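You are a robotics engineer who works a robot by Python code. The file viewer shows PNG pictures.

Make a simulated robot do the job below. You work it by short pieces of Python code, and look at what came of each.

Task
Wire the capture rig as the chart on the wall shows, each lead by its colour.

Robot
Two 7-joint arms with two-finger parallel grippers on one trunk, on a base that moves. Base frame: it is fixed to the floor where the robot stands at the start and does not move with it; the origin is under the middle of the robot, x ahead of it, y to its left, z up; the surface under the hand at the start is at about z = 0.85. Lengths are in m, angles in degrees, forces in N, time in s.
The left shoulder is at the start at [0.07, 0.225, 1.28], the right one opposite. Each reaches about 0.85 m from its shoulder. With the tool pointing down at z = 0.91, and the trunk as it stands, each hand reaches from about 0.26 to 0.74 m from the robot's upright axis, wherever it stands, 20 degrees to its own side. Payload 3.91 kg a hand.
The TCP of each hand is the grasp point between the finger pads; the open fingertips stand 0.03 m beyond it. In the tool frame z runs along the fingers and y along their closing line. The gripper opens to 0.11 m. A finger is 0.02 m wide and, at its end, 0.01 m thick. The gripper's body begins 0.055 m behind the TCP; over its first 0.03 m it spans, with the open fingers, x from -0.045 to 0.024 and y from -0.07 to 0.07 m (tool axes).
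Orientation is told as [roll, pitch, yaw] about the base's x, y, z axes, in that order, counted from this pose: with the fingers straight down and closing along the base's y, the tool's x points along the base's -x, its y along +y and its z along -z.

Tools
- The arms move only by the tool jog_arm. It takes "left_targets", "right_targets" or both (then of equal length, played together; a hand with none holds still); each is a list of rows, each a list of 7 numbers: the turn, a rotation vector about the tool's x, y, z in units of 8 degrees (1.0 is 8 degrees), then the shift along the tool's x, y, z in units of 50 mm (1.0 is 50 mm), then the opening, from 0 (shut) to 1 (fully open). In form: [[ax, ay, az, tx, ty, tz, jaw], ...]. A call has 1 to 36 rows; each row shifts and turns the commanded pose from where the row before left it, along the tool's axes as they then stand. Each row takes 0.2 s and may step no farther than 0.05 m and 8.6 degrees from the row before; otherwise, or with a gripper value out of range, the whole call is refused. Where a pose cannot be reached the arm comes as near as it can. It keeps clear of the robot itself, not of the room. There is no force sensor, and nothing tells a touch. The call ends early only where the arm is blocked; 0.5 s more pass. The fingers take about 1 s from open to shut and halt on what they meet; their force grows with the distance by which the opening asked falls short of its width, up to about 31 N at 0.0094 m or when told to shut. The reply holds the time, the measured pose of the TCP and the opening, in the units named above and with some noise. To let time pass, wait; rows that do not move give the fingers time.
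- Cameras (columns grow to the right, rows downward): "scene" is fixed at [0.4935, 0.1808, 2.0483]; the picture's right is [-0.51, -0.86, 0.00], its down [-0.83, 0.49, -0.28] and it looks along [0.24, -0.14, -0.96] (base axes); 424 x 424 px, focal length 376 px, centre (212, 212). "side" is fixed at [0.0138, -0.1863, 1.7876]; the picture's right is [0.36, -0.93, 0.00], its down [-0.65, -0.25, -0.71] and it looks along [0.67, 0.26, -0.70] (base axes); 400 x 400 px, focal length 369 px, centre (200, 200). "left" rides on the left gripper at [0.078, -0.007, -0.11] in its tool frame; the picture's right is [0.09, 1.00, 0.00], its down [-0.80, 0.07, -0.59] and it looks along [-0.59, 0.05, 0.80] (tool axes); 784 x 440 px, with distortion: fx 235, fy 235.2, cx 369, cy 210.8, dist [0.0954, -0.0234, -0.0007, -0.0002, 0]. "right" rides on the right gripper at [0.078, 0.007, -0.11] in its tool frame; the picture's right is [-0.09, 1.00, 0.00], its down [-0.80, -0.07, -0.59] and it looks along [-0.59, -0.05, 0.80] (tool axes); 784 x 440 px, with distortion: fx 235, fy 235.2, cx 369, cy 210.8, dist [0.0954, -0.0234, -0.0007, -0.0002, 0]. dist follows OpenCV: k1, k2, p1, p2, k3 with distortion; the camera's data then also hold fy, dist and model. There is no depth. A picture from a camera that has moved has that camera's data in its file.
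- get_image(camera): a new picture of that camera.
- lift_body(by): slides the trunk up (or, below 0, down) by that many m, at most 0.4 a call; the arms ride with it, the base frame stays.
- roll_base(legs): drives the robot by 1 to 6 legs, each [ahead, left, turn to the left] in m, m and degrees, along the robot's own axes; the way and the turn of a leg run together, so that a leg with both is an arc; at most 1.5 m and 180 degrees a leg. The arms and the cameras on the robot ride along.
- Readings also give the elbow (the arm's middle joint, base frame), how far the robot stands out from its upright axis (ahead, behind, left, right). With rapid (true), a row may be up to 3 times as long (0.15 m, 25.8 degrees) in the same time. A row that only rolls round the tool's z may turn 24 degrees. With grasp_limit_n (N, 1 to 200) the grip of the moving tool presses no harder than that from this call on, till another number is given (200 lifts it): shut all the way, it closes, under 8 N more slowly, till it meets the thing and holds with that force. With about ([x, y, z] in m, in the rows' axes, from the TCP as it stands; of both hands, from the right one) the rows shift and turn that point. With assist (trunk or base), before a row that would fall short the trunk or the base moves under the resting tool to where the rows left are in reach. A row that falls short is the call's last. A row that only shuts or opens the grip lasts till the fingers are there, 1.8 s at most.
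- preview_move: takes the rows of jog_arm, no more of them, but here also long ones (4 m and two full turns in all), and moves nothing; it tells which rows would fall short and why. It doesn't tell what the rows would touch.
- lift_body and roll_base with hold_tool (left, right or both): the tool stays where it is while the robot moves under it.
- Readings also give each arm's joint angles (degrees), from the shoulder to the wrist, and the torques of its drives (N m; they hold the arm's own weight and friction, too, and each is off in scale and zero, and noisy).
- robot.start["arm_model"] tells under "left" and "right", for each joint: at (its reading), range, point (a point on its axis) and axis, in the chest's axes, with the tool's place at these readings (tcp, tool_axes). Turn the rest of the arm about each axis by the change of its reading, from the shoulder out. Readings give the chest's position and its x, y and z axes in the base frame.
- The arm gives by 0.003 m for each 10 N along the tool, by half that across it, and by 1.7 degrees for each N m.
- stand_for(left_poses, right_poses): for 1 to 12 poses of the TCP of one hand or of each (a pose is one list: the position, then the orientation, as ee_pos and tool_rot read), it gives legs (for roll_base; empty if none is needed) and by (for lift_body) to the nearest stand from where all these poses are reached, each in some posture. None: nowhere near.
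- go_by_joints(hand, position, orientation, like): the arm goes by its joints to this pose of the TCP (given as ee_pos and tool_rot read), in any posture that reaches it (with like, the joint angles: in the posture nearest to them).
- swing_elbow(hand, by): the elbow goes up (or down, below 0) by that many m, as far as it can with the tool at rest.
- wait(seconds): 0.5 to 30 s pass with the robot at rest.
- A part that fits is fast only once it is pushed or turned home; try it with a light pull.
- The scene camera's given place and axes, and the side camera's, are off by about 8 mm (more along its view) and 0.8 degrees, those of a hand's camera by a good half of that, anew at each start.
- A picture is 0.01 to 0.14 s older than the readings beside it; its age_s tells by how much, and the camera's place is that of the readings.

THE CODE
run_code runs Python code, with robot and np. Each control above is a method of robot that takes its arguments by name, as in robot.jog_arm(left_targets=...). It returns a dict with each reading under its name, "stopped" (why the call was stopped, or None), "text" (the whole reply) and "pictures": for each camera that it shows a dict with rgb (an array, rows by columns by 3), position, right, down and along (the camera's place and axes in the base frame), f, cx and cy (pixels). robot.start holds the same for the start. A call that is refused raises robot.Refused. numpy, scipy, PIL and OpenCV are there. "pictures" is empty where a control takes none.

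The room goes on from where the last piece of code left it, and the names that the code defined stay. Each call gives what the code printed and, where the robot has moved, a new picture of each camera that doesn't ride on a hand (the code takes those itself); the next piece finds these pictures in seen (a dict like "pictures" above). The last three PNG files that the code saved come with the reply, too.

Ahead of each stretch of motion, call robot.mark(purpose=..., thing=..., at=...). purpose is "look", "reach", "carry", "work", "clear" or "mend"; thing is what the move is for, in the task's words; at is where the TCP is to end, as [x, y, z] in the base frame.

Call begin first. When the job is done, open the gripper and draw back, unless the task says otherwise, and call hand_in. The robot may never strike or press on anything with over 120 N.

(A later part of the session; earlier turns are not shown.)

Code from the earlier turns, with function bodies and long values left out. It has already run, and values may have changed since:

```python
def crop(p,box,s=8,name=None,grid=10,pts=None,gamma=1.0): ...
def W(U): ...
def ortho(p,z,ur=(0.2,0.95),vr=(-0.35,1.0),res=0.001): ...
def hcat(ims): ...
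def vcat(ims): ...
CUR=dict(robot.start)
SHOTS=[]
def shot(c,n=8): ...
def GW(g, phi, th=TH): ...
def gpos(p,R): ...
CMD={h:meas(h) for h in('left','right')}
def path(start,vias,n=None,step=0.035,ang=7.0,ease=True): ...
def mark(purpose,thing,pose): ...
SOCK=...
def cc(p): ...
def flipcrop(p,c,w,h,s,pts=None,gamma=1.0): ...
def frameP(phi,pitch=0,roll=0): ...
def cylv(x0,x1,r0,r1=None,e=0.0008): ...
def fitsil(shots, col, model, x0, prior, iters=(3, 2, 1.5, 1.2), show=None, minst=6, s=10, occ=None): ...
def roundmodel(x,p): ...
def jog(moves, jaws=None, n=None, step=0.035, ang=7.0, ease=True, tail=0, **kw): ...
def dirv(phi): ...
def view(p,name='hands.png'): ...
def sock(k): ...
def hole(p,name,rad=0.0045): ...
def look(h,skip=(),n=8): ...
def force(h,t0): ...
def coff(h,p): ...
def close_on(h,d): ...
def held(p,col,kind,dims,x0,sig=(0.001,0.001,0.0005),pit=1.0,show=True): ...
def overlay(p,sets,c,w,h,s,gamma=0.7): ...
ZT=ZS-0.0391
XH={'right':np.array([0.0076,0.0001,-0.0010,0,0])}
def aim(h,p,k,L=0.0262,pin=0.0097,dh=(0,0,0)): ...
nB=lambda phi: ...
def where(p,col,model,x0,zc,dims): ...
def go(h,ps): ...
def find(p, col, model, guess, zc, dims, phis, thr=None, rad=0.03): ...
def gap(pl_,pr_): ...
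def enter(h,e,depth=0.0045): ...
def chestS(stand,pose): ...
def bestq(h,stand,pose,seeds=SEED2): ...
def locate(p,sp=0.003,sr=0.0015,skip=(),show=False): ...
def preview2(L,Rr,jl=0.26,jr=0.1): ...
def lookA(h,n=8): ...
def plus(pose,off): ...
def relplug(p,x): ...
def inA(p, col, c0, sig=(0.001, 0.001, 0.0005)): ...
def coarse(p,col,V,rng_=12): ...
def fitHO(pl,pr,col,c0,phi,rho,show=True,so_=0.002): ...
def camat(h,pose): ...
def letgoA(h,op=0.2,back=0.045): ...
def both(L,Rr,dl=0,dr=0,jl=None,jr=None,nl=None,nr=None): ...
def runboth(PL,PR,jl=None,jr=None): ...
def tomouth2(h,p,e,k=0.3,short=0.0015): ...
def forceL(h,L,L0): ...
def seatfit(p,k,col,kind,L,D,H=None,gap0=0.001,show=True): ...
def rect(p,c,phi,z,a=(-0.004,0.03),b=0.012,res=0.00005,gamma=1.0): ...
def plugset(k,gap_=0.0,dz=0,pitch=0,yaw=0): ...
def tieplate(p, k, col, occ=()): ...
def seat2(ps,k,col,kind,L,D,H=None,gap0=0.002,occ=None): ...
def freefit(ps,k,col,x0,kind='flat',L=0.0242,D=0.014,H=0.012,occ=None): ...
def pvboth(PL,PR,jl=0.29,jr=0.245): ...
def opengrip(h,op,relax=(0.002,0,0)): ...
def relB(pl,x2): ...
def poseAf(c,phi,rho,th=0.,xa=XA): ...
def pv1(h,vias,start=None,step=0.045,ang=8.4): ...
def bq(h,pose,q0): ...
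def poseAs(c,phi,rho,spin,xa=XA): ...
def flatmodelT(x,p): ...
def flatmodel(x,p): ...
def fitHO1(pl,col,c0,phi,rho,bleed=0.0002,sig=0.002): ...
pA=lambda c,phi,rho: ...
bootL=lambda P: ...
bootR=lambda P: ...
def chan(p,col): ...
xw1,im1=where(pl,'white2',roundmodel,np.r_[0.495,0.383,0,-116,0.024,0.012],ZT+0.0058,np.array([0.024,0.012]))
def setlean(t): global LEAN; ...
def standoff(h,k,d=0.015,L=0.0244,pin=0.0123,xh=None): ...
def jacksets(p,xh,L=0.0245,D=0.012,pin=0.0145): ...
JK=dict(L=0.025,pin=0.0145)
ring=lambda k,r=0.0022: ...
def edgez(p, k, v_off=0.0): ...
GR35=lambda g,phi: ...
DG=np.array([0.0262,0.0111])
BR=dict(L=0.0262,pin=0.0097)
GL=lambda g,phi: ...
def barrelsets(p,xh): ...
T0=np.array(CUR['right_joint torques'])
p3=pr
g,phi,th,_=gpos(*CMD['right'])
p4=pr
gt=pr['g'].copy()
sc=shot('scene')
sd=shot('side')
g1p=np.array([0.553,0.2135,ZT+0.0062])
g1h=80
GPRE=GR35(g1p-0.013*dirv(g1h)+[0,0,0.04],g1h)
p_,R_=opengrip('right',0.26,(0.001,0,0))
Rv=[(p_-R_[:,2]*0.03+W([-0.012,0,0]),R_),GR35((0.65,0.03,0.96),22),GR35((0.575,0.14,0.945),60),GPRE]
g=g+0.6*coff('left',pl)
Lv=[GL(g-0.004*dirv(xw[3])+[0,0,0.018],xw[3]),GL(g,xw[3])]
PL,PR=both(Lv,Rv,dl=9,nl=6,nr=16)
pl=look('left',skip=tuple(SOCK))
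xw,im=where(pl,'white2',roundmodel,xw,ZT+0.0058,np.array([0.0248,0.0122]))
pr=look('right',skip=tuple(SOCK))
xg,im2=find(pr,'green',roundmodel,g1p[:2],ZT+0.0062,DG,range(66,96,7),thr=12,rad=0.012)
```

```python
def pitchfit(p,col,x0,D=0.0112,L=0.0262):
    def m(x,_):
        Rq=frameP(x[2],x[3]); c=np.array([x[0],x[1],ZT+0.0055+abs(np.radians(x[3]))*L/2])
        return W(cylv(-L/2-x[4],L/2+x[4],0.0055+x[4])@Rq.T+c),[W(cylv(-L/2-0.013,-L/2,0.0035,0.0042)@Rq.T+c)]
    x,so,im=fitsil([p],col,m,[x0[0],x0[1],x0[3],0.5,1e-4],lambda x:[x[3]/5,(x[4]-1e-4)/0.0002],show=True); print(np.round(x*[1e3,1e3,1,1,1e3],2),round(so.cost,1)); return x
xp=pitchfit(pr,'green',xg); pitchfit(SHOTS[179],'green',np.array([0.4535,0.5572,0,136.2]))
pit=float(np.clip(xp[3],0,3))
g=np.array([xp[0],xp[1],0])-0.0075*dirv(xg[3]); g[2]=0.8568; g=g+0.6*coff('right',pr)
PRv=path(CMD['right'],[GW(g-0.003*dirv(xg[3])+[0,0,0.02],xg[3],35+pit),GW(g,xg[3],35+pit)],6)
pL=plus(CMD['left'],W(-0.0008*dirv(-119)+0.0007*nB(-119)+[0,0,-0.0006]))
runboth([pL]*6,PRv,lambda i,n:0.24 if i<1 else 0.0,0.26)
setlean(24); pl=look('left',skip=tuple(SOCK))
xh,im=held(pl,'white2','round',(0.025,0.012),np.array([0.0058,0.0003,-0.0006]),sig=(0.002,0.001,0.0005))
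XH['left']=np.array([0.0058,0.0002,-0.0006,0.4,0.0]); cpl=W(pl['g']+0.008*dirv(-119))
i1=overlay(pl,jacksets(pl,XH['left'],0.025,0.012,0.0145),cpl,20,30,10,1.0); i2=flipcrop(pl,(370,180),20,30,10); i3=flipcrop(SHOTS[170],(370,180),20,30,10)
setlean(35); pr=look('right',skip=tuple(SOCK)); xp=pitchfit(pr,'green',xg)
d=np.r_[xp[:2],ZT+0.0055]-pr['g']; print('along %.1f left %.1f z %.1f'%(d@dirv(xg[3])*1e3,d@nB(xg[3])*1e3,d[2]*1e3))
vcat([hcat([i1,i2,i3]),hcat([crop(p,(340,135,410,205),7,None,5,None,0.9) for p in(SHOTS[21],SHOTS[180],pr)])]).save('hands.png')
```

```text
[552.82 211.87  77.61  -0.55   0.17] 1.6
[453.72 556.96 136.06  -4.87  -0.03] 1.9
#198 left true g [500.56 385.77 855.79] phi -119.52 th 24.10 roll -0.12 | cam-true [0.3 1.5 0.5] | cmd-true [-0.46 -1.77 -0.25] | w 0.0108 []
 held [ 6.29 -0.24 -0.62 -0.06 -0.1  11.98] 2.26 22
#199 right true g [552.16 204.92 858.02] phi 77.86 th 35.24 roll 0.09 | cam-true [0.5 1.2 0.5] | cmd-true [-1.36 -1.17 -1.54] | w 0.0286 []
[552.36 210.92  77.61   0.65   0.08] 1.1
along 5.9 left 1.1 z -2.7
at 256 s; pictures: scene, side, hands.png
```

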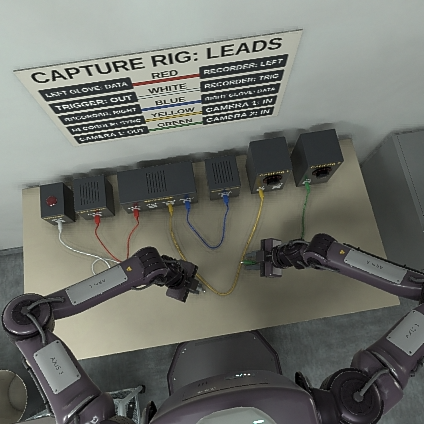

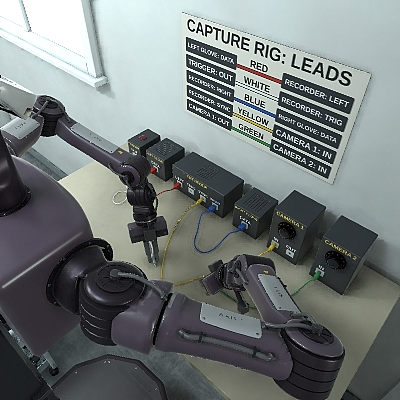

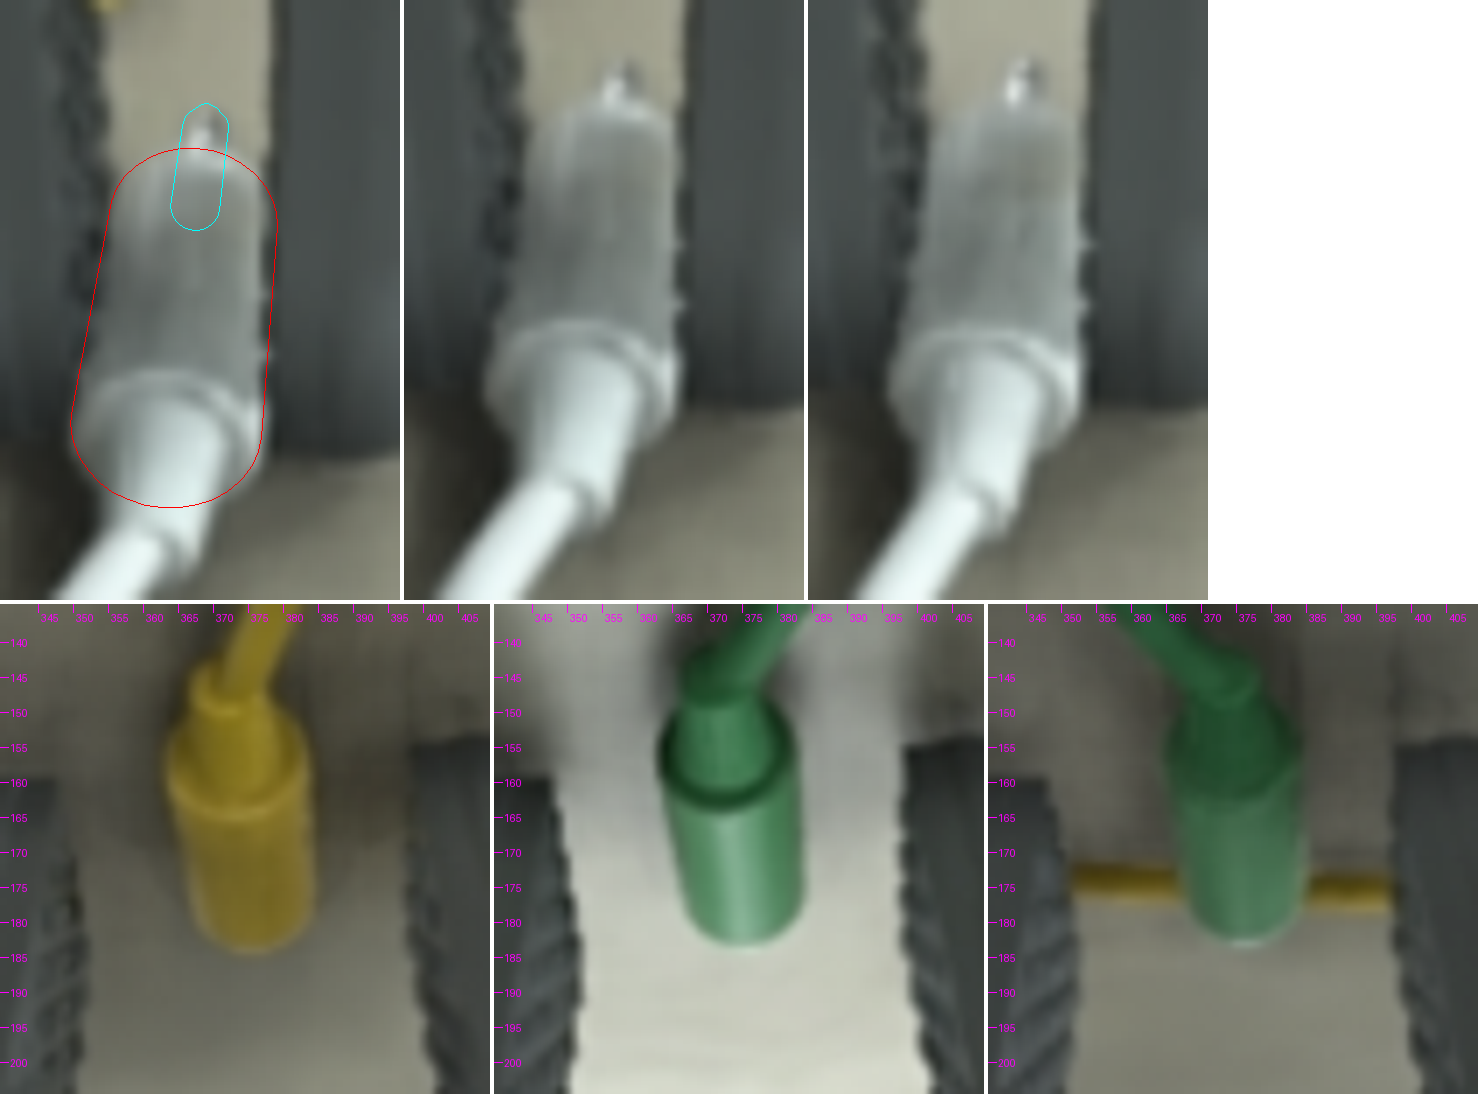

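```python
close_on('right',-0.0008*dirv(78)+0.0009*nB(78)+[0,0,-0.0015])
pr=look('right',skip=tuple(SOCK))
xh,im=held(pr,'green','round',(0.0262,0.0112),np.array([0.0066,0.0,-0.0008]),sig=(0.0015,0.001,0.0007),pit=2)
XH['right']=np.array([xh[0],-0.0002,xh[2],0,0])
hcat([im.resize((560,560))]+[crop(p,(340,135,410,205),8,None,5,None,0.9) for p in(SHOTS[22],pr)]).save('hands.png')
SR=standoff('right','C1OUT',0.015,**BR); SRin=standoff('right','C1OUT',-0.0097,**BR); g0=gpos(*SR)[0]
Rv=[GR35((0.553,0.197,0.895),76),GR35((0.595,0.13,0.945),48),GR35(g0+[-0.055,0.008,0.03],12),GR35(g0+[-0.014,0,0.002],0),SR]
setlean(24); XH['left']=np.array([0.006,0.0001,-0.0005,0.3,-1.0])
SL=standoff('left','TRIG',0.014,**JK); SLin=standoff('left','TRIG',-0.0145,**JK); g0=gpos(*SL)[0]
Lv=[GL((0.505,0.395,0.90),-116),GL((0.555,0.455,0.965),-76),GL((0.64,0.482,0.95),-28),GW(g0+[-0.04,0,0.02],-4,25),GW(g0+[-0.013,0,0.002],-0.3,25),SL]
PL,PR=both(Lv,Rv,nl=20,nr=20)
print(len(PL),min(gap(a,b) for a,b in zip(PL,PR)),pvboth(PL,PR,0,0))
```

```text
#200 right true g [551.21 204.39 857.23] phi 77.83 th 35.31 roll -0.34 | cam-true [0.5 1.2 0.5] | cmd-true [-1.47 -1.23 -2.26] | w 0.0102 []
 held [ 7.1  -0.01 -0.65  0.01  0.13 11.19] 0.18 36
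20 0.13663123877035163 every row is in reach
at 257 s; pictures: scene, side, hands.png
```

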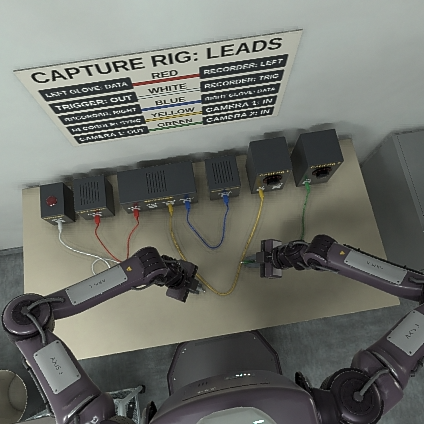

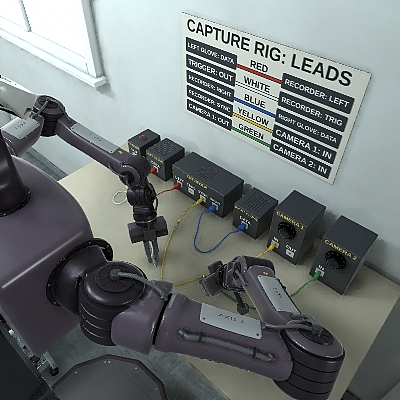

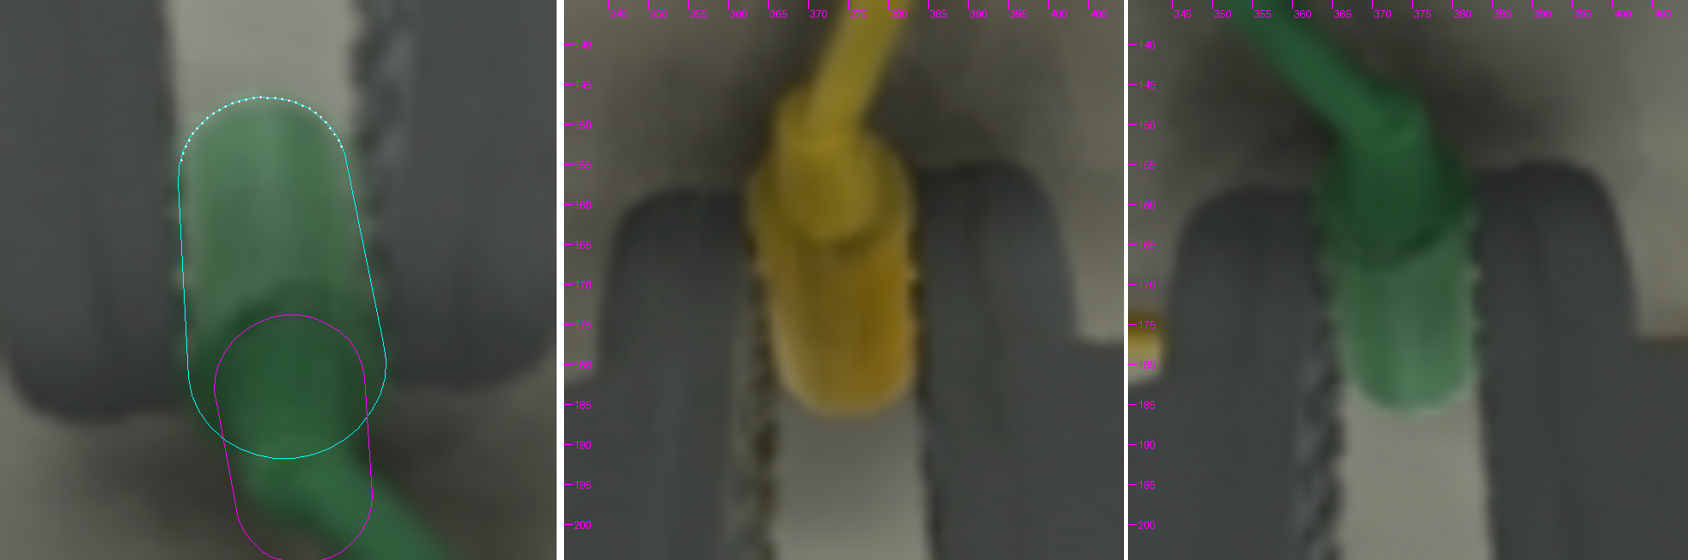

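```python
mark('carry','green plug to CAMERA 1: OUT and white plug to RECORDER: TRIG',SR)
runboth(PL,PR,0.0,0.0)
setlean(35); pr=look('right'); e=aim('right',pr,'C1OUT',**BR); print(edgez(pr,'C1OUT',-0.001))
c=W(sock('C1OUT')-[0.02,0,0])
i1=[overlay(pr,barrelsets(pr,XH['right'])+[ring('C1OUT',0.0032)],c,20,36,10,0.7),flipcrop(pr,(374,178),20,36,10,None,0.7),flipcrop(SHOTS[185],(374,178),20,36,10,None,0.7)]
setlean(24); pl=look('left'); m,dia=hole(pl,'TRIG',0.0035); print(m,dia); e=aim('left',pl,'TRIG',dh=(0,m[0],m[1]),**JK)
c=W(sock('TRIG')-[0.02,0,0])
i2=[overlay(pl,jacksets(pl,XH['left'],0.025,0.012,0.0145)+[ring('TRIG')],c,20,36,10,1.0)]
hcat(i1+i2).save('hands.png')
tieplate(pr,'C2IN','green'); x,im=seat2([pr],'C2IN','green','round',0.026,0.011,gap0=0.0005); pr.pop('q_')
tieplate(pr,'C1IN','yellow'); x,im2=seat2([pr],'C1IN','yellow','round',0.026,0.011,gap0=0.0005); pr.pop('q_')
hcat([im,im2]).save('fit.png')
```

```text
#201 right true g [733.33  75.53 890.56] phi 0.18 th 35.18 roll 0.15 | cam-true [0.5 1.2 0.5] | cmd-true [-0.3  -0.37 -0.98] | w 0.0102 []
   tip->hole [14.7  -0.46 -1.07]  front->plate 24.40
(np.float64(-0.0), array([376.85, 206.98]))
#202 left true g [730.04 485.58 889.43] phi -0.32 th 25.19 roll -0.01 | cam-true [0.3 1.5 0.5] | cmd-true [ 0.89 -2.72 -0.11] | w 0.0108 []
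[ 0.0001 -0.0002] 0.004667454189429034
   tip->hole [14.89 -2.57 -0.39]  front->plate 29.39
 tie right [-1.75 -0.12  0.14] 77 of 128
C2IN gap 2.43 v,z,yaw,pitch,bleed [-0.16  0.79 -4.18 -1.82  0.21] 9.0 89
 tie right [-1.42 -0.02  0.12] 85 of 134
C1IN gap -1.14 v,z,yaw,pitch,bleed [0.73 0.26 0.44 1.12 0.37] 7.8 105
at 262 s; pictures: scene, side, hands.png, fit.png
```

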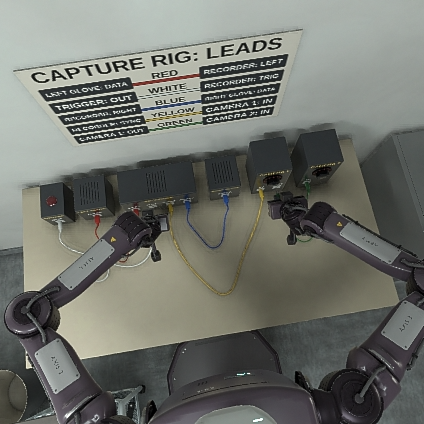

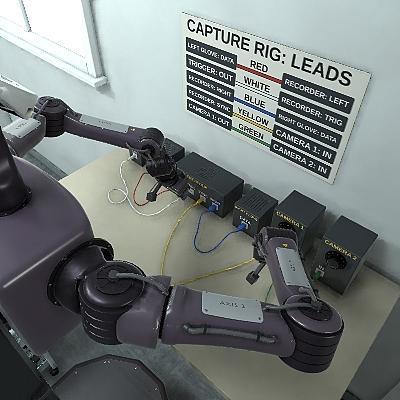

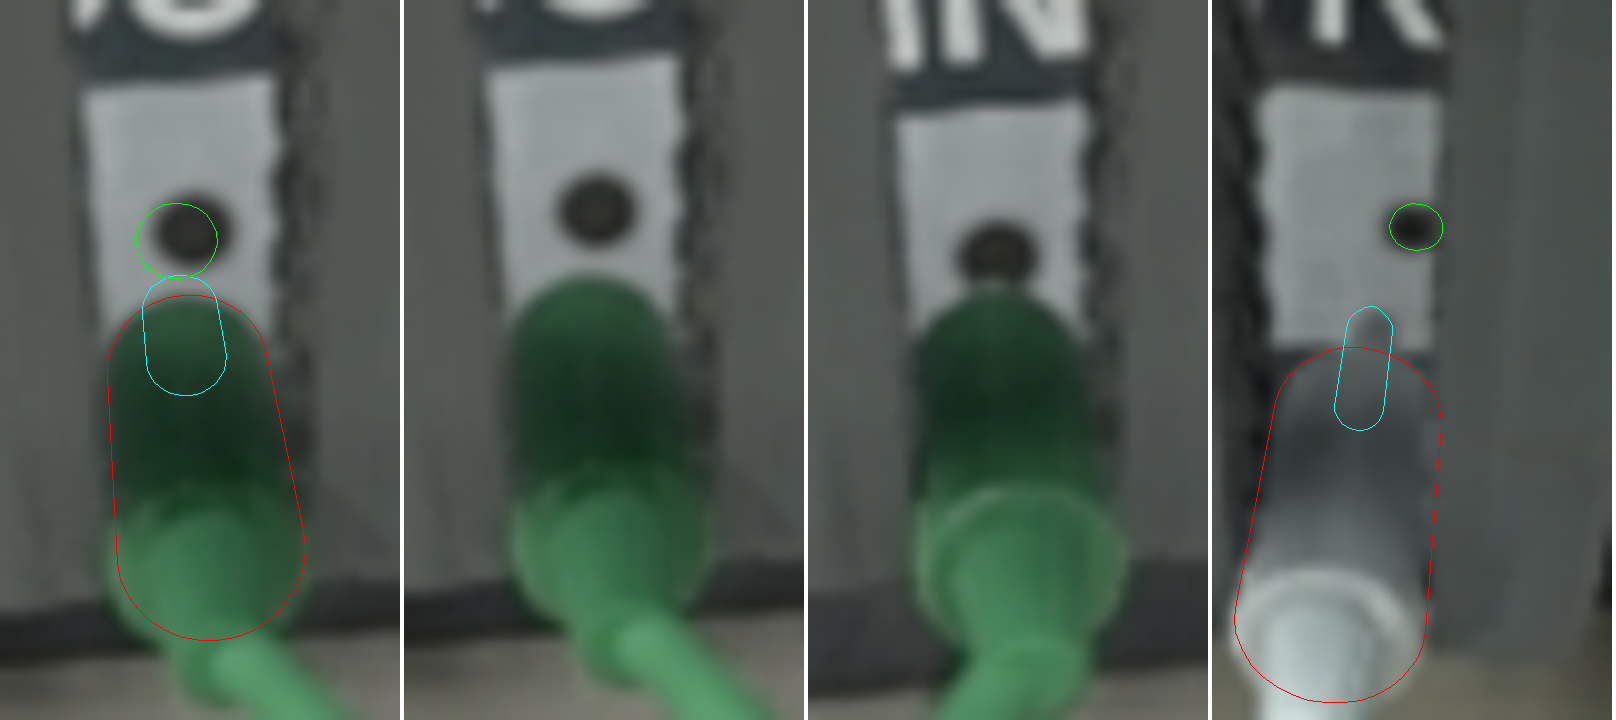

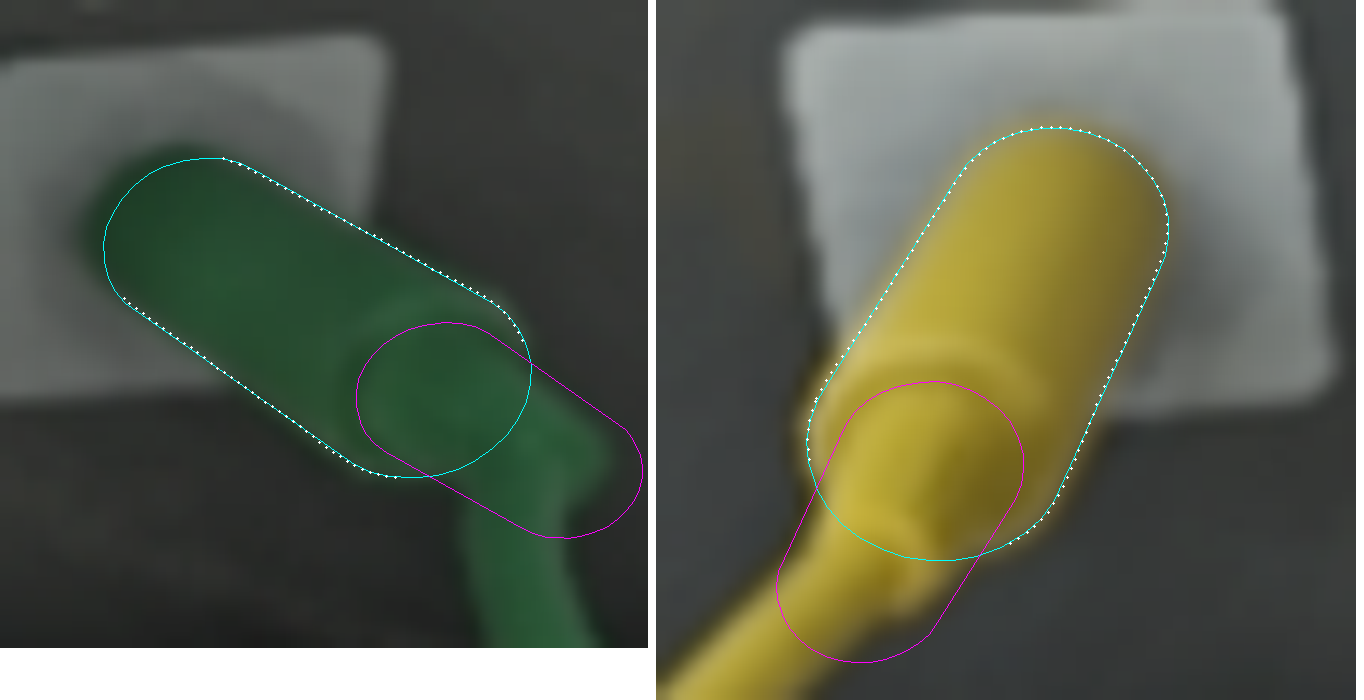

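```python
setlean(35); XH['right']=np.array([0.0071,-0.0002,-0.00065,0,-0.9])
mg,dia=hole(pr,'C1OUT',0.0045); print(mg,dia)
dR=np.array([0.0147-0.0035,-0.0017+0.0002,-0.0006+0.0004]); dL=np.array([0.0149-0.0035,-0.0009,0.0])
PL=path(CMD['left'],[plus(CMD['left'],W(dL*[0.3,1,1])),plus(CMD['left'],W(dL))],4)
gR,phR,thR,_=gpos(*CMD['right'])
PR=path(CMD['right'],[GW(gR+dR*[0.3,1,1],phR,thR+0.4),GW(gR+dR-[0,0,0.0003],phR,thR+0.6)],4)
runboth(PL,PR)
T0R=np.array(CUR['right_joint torques']); T0L=np.array(CUR['left_joint torques'])
pr=look('right'); ez=edgez(pr,'C1OUT',-0.002); print(ez); e=aim('right',pr,'C1OUT',dh=(0,mg[0],ez[0]*1e-3),**BR)
i1=[flipcrop(pr,(374,187),16,22,14,None,0.7),flipcrop(SHOTS[187],(374,185),16,22,14,None,0.7)]
setlean(24); pl=look('left'); m2,dia=hole(pl,'TRIG',0.0035); print(m2,dia); e=aim('left',pl,'TRIG',dh=(0,m2[0],m2[1]),**JK)
i2=[flipcrop(pl,(369,200),12,22,14,None,0.9),flipcrop(SHOTS[173],(369,200),12,22,14,None,0.9)]
hcat(i1+i2).save('hands.png')
```

```text
[-0.0014  0.0006] 0.006224522419133134
#203 right true g [746.52  75.17 890.07] phi 0.37 th 35.51 roll 0.15 | cam-true [0.5 1.2 0.5] | cmd-true [-2.29 -1.51 -0.99] | w 0.0102 []
(np.float64(-1.11), array([374.92, 200.13]))
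   tip->hole [ 1.5  -1.62 -1.51]  front->plate 11.20
#204 left true g [744.84 483.81 888.74] phi -0.43 th 25.29 roll -0.04 | cam-true [0.3 1.5 0.5] | cmd-true [-2.52 -1.86  0.59] | w 0.0108 []
[0.0004 0.0011] 0.003733895153167806
   tip->hole [ 0.08 -0.45  1.56]  front->plate 14.58
at 263 s; pictures: scene, side, hands.png
```

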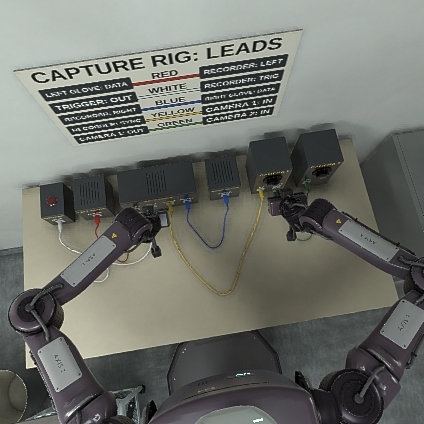

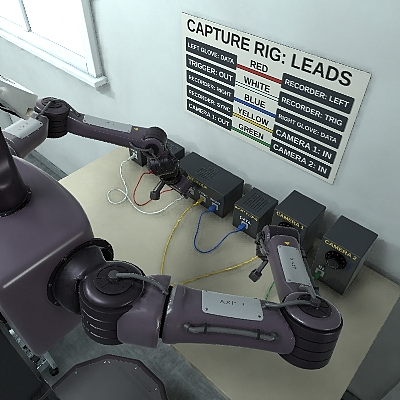

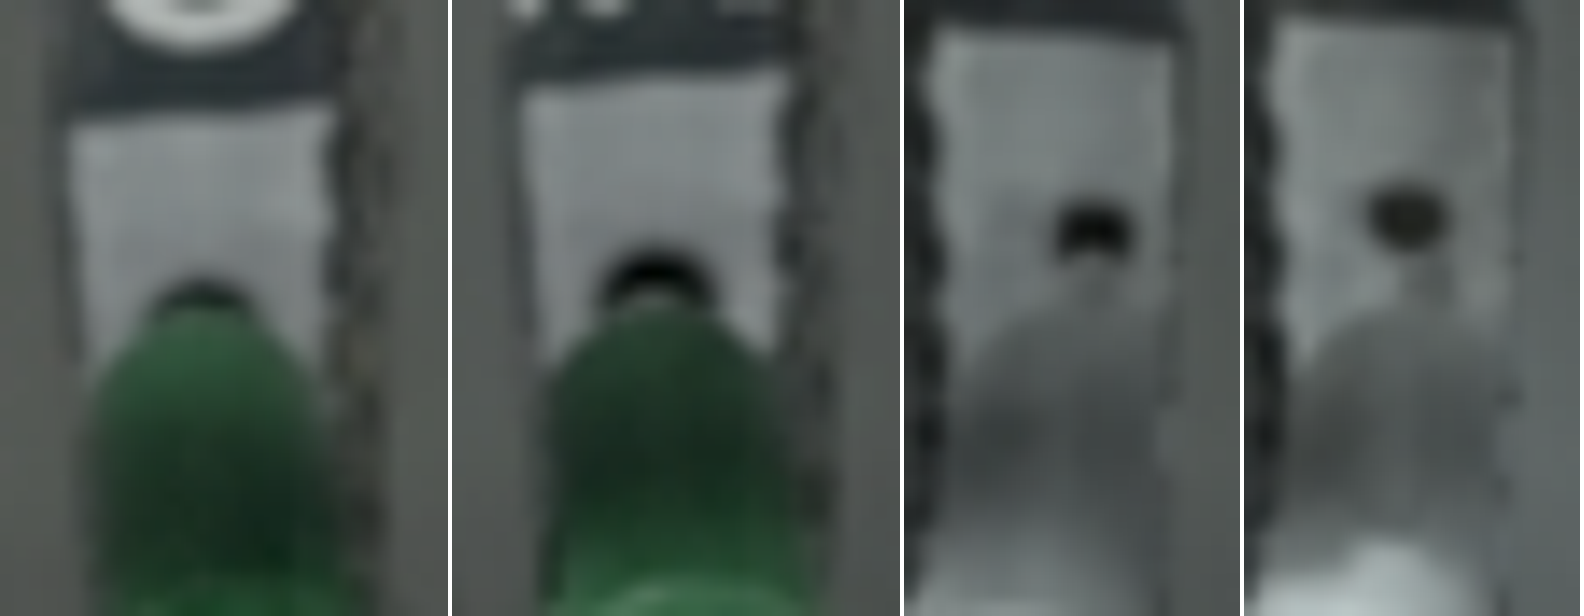

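```python
setlean(35); mark('work','green plug into CAMERA 1: OUT',SRin)
u0=pr['g'][0]
enter('right',np.array([0.0015,-0.0001,-0.0009]),0.008)
pr=look('right'); print('force',np.round(force('right',T0R),1),edgez(pr,'C1OUT',-0.002)); p1=pr
hcat([flipcrop(p,(374,175),20,32,12,None,0.6) for p in(SHOTS[203],pr,SHOTS[188])]).save('hands.png')
```

```text
#205 right true g [751.73  74.77 890.88] phi 0.38 th 35.54 roll -0.19 | cam-true [0.5 1.2 0.5] | cmd-true [ 2.   -1.21 -2.71] | w 0.0101 []
force [ 8.5 -0.1 -2.9] (np.float64(-0.06), array([375.04, 197.83]))
at 264 s; pictures: scene, side, hands.png
```

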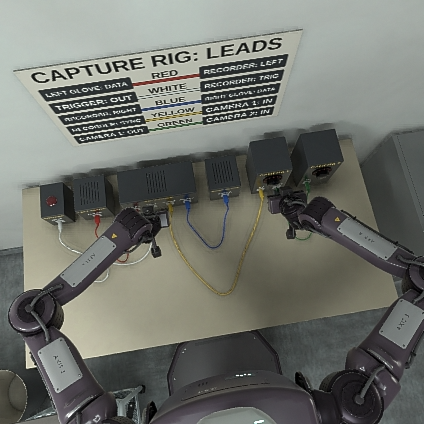

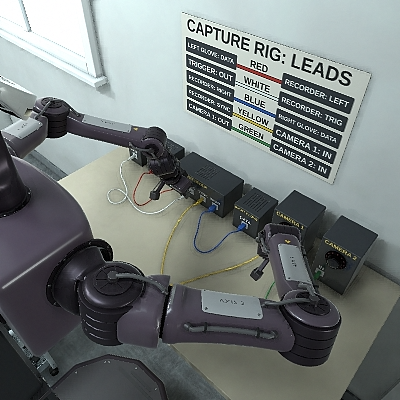

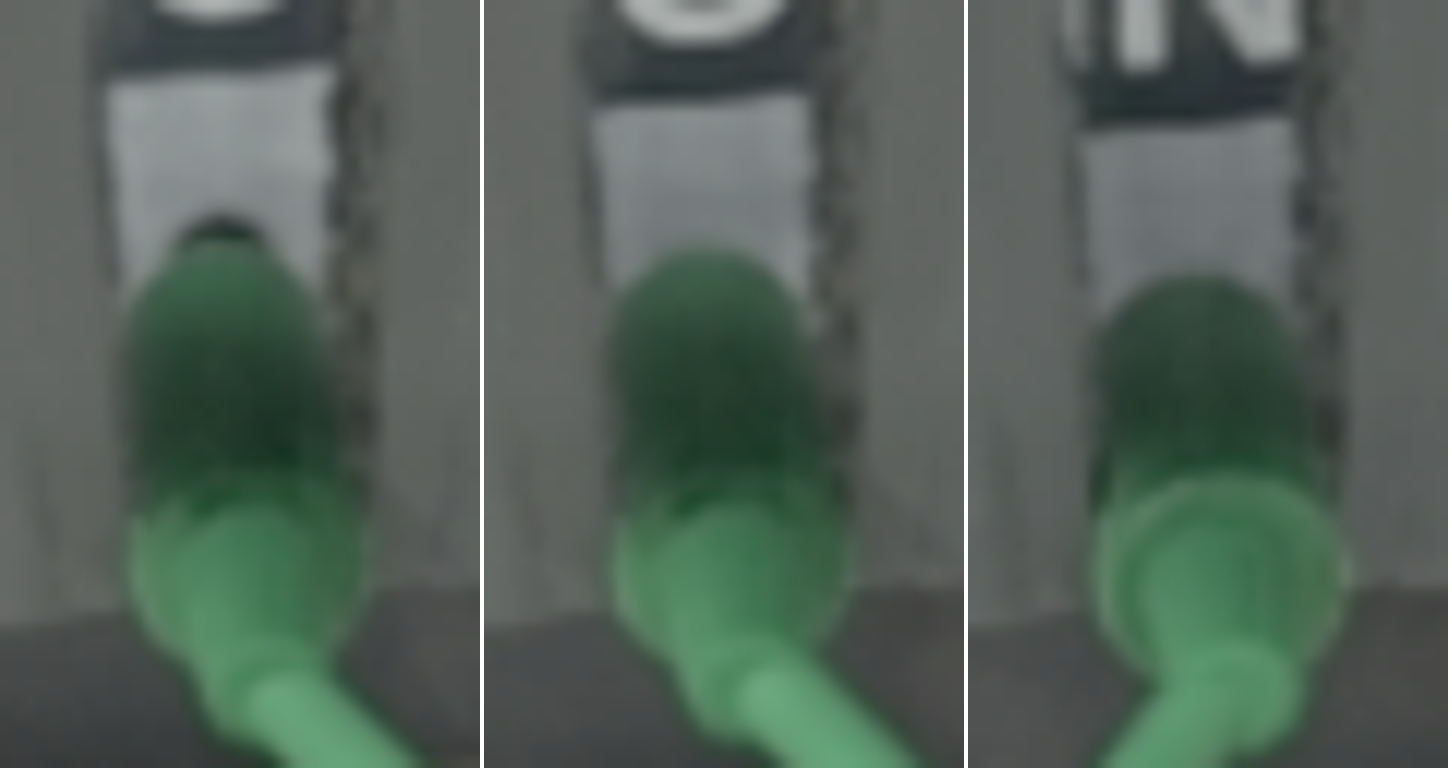

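```python
g,phi,th,_=gpos(*CMD['right'])
jog({'right':[GW(g+[0.002,0,0.0],phi,th+1.0),GW(g+[0.0115,0,0.0004],phi,th+1.6)]},n=5)
pr=look('right'); print('force',np.round(force('right',T0R),1),edgez(pr,'C1OUT',-0.002)); p2=pr
hcat([flipcrop(p,(374,175),20,32,12,None,0.6) for p in(p1,pr,SHOTS[191])]).save('hands.png')
```

```text
#206 right true g [757.34  73.91 889.78] phi 0.13 th 36.12 roll -0.13 | cam-true [0.5 1.2 0.5] | cmd-true [ 7.89 -0.35 -1.2 ] | w 0.0101 []
force [19.7  0.8 -5.9] (np.float64(-0.6), array([376.07, 195.34]))
at 265 s; pictures: scene, side, hands.png
```

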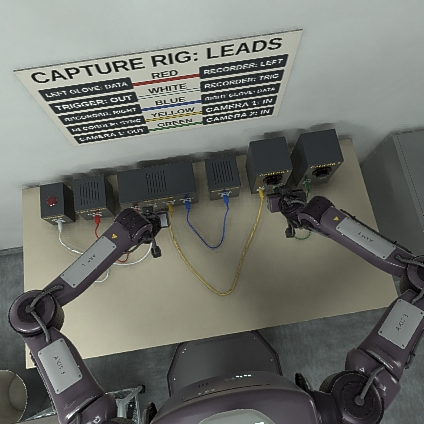

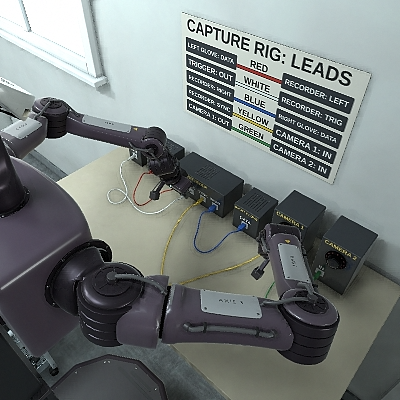

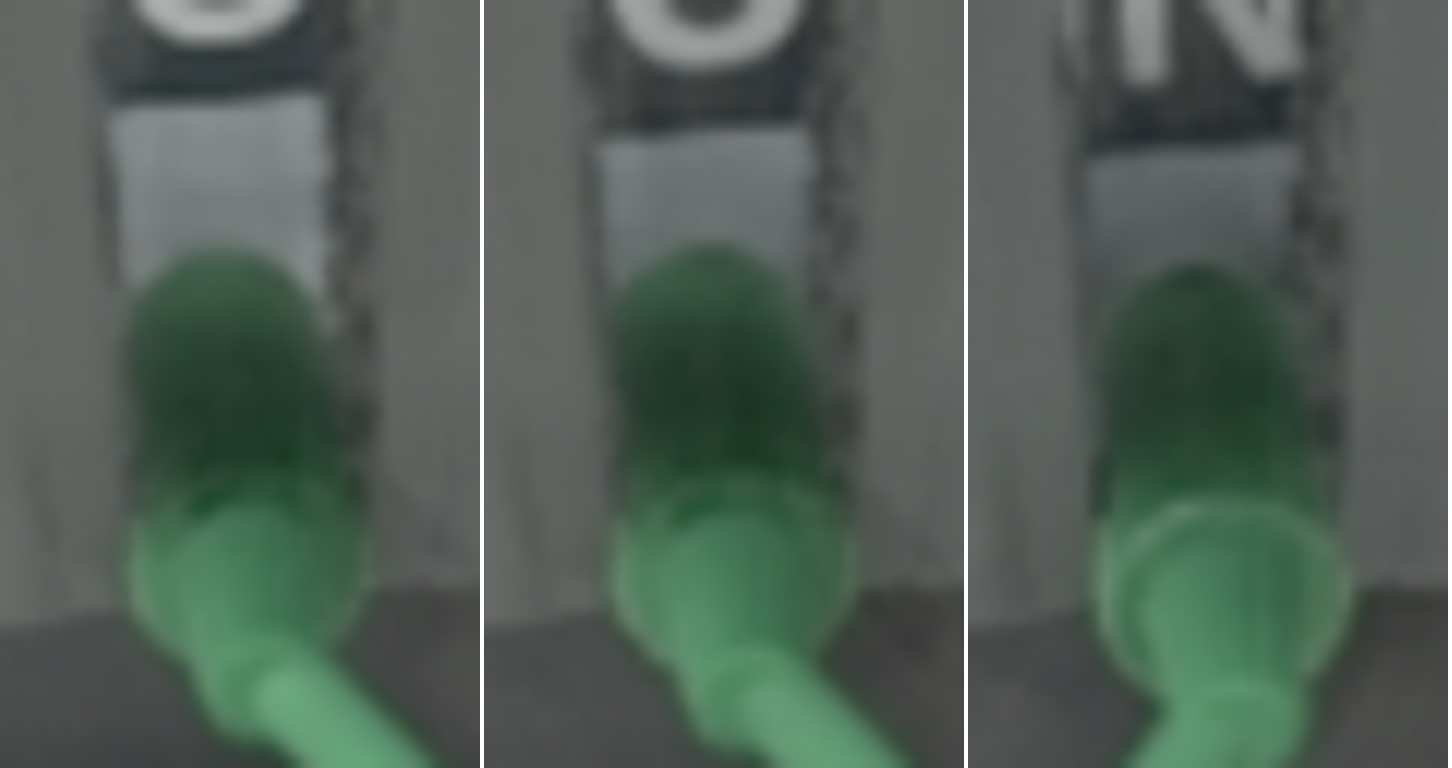

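```python
g,phi,th,_=gpos(*CMD['right'])
jog({'right':[GW(g+[0.0025,0,0.0006],phi,th)]},n=2)
pr=look('right'); print('force',np.round(force('right',T0R),1),edgez(pr,'C1OUT',-0.002)); p3=pr
gt=(pr['g']+p2['g'])/2; mark('work','green plug: light pull',GW(gt,0))
jog({'right':[GW(gt+[-0.0042,-0.0008,-0.0008],0.2,36.0)]},n=5)
pr=look('right'); print('force',np.round(force('right',T0R),1),edgez(pr,'C1OUT',-0.002))
setlean(24); pl=look('left'); T0L=np.array(CUR['left_joint torques'])
hcat([flipcrop(p,(374,180),16,26,12,None,0.6) for p in(p2,p3,pr)]+[flipcrop(p,(369,200),12,22,14,None,0.9) for p in(SHOTS[204],pl)]).save('hands.png')
```

```text
#207 right true g [758.23  75.11 890.01] phi 0.37 th 35.89 roll -0.16 | cam-true [0.5 1.2 0.5] | cmd-true [ 9.5  -1.55 -0.83] | w 0.0101 []
force [27.2  0.1 -7.1] (np.float64(-0.09), array([374.12, 195.49]))
#208 right true g [757.56  73.93 890.86] phi 0.16 th 36.21 roll 0.06 | cam-true [0.5 1.2 0.5] | cmd-true [-3.97 -0.22 -1.77] | w 0.0101 []
force [-4.8  0.1  4.4] (np.float64(-0.14), array([376.01, 194.34]))
#209 left true g [743.05 482.9  888.68] phi -0.31 th 25.17 roll -0.05 | cam-true [0.3 1.5 0.5] | cmd-true [-0.72 -0.94  0.65] | w 0.0108 []
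at 267 s; pictures: scene, side, hands.png
```

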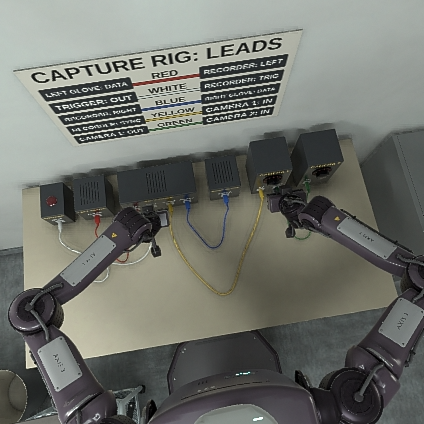

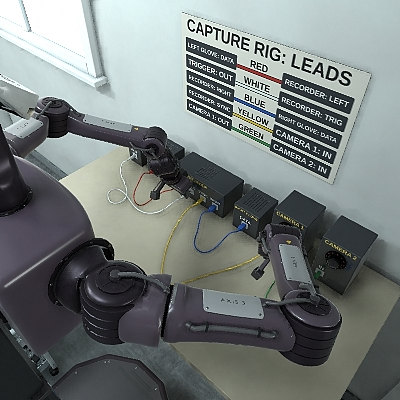

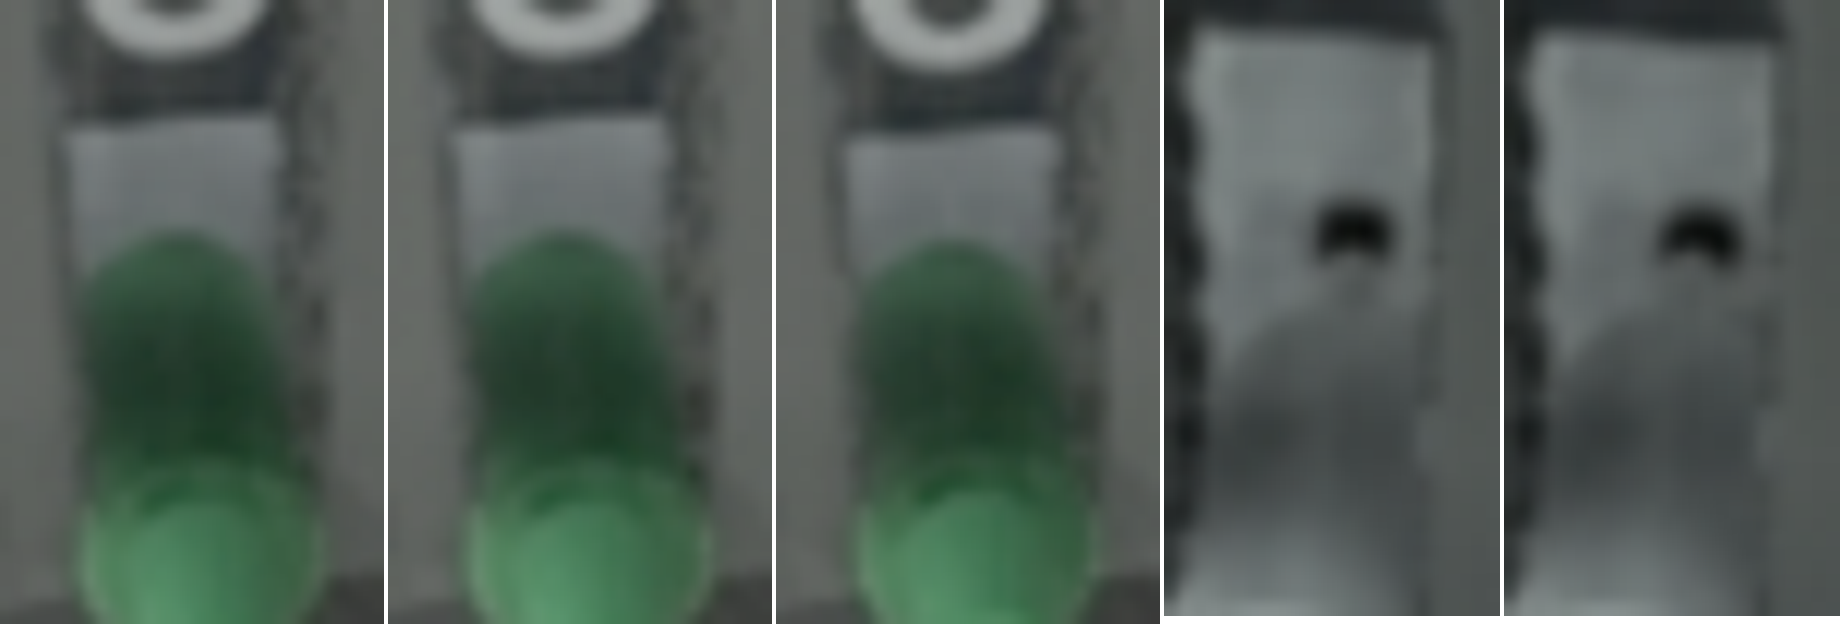

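```python
WR=GR35((0.63,0.05,0.985),18)
mark('clear','green plug in CAMERA 1: OUT',WR)
p_,R_=opengrip('right',0.26,(0.0015,0,0))
jog({'right':[(p_-R_[:,2]*0.03+W([-0.012,0,0]),R_),WR]},{'right':lambda i,n:0.26 if i<3 else 0.6},n=8)
setlean(24); pl=look('left'); T0L=np.array(CUR['left_joint torques'])
pr=shot('right'); view(pr,'right.png')
hcat([flipcrop(p,(369,200),12,22,14,None,0.9) for p in(SHOTS[209],pl)]).save('hands.png')
```

```text
#210 left true g [743.05 483.53 888.49] phi -0.46 th 25.13 roll -0.07 | cam-true [0.3 1.5 0.5] | cmd-true [-0.72 -1.57  0.83] | w 0.0108 []
at 270 s; pictures: scene, side, right.png, hands.png
```

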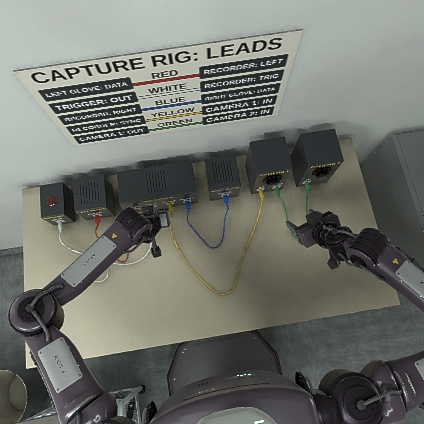

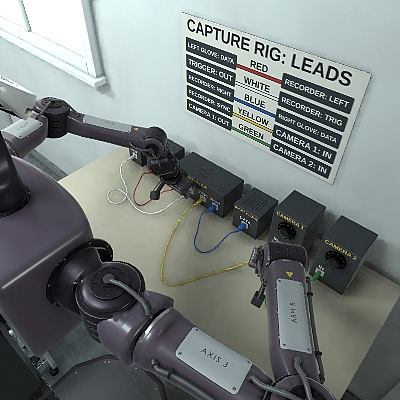

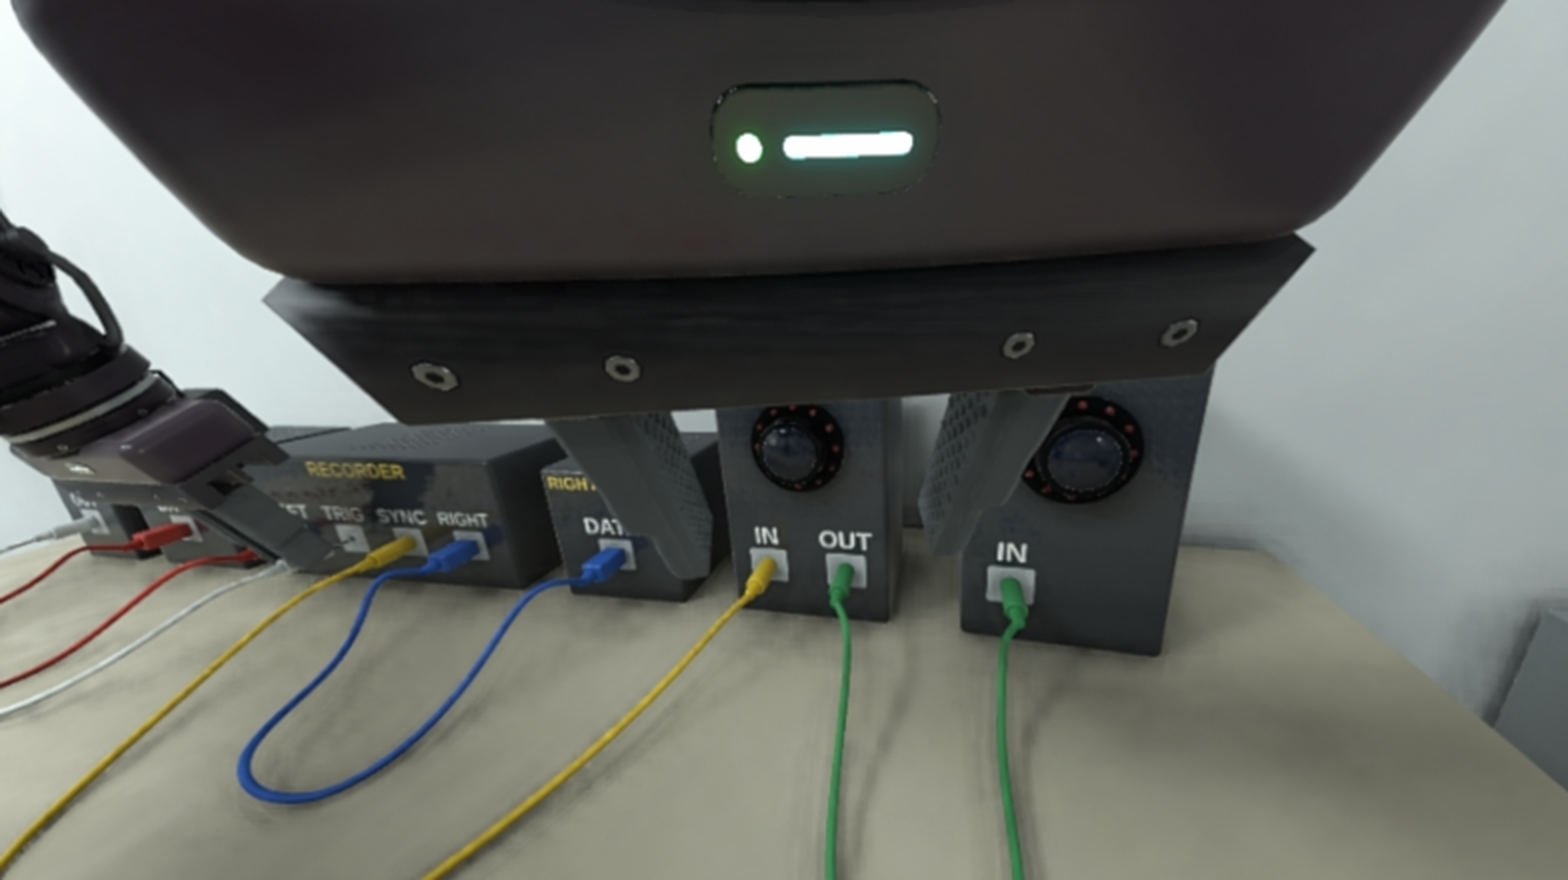

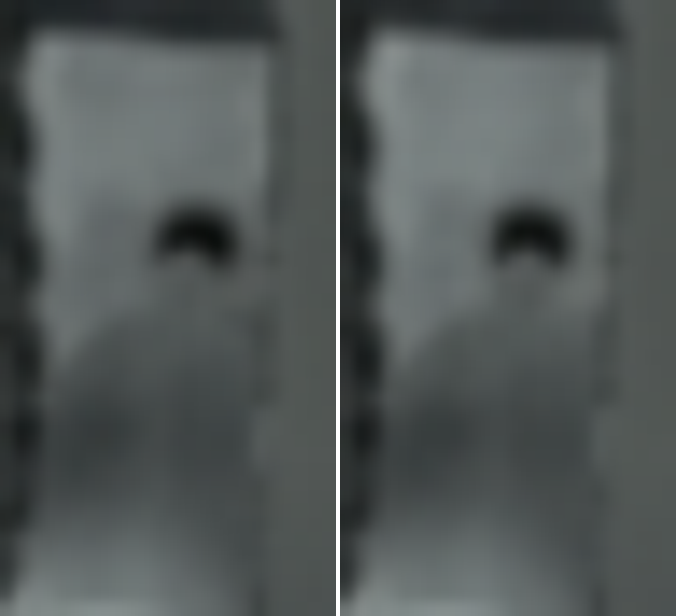

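```python
mark('work','white plug into RECORDER: TRIG',SLin)
u0=pl['g'][0]; ims=[]
enter('left',np.array([0.002,-0.0001,0.0001]),0.011)
pl=look('left'); print('force',np.round(force('left',T0L),1),edgez(pl,'TRIG')); ims.append(pl)
if pl['g'][0]-u0>0.0075:
    g,phi,th,_=gpos(*CMD['left']); d=0.7606+0.0095-g[0]
    jog({'left':[GW(g+[d,0.0,0.0],phi,th+1.0)]},n=5)
    pl=look('left'); print('force',np.round(force('left',T0L),1),edgez(pl,'TRIG')); ims.append(pl)
hcat([flipcrop(p,(370,180),20,32,12,None,0.6) for p in ims+[SHOTS[177]]]).save('hands.png')
```

```text
#212 left true g [752.51 483.48 889.22] phi -0.39 th 24.90 roll 0.09 | cam-true [0.3 1.5 0.5] | cmd-true [ 2.82 -1.62  0.2 ] | w 0.0108 []
force [ 2.4 -0.2  1.4] (np.float64(-1.28), array([368.27, 212.17]))
#213 left true g [760.09 482.17 888.86] phi -0.49 th 24.72 roll 0.31 | cam-true [0.3 1.5 0.5] | cmd-true [10.01 -0.32  0.57] | w 0.0108 []
force [14.9 -0.8 -1.3] (np.float64(-1.22), array([371.01, 207.7 ]))
at 273 s; pictures: scene, side, hands.png
```

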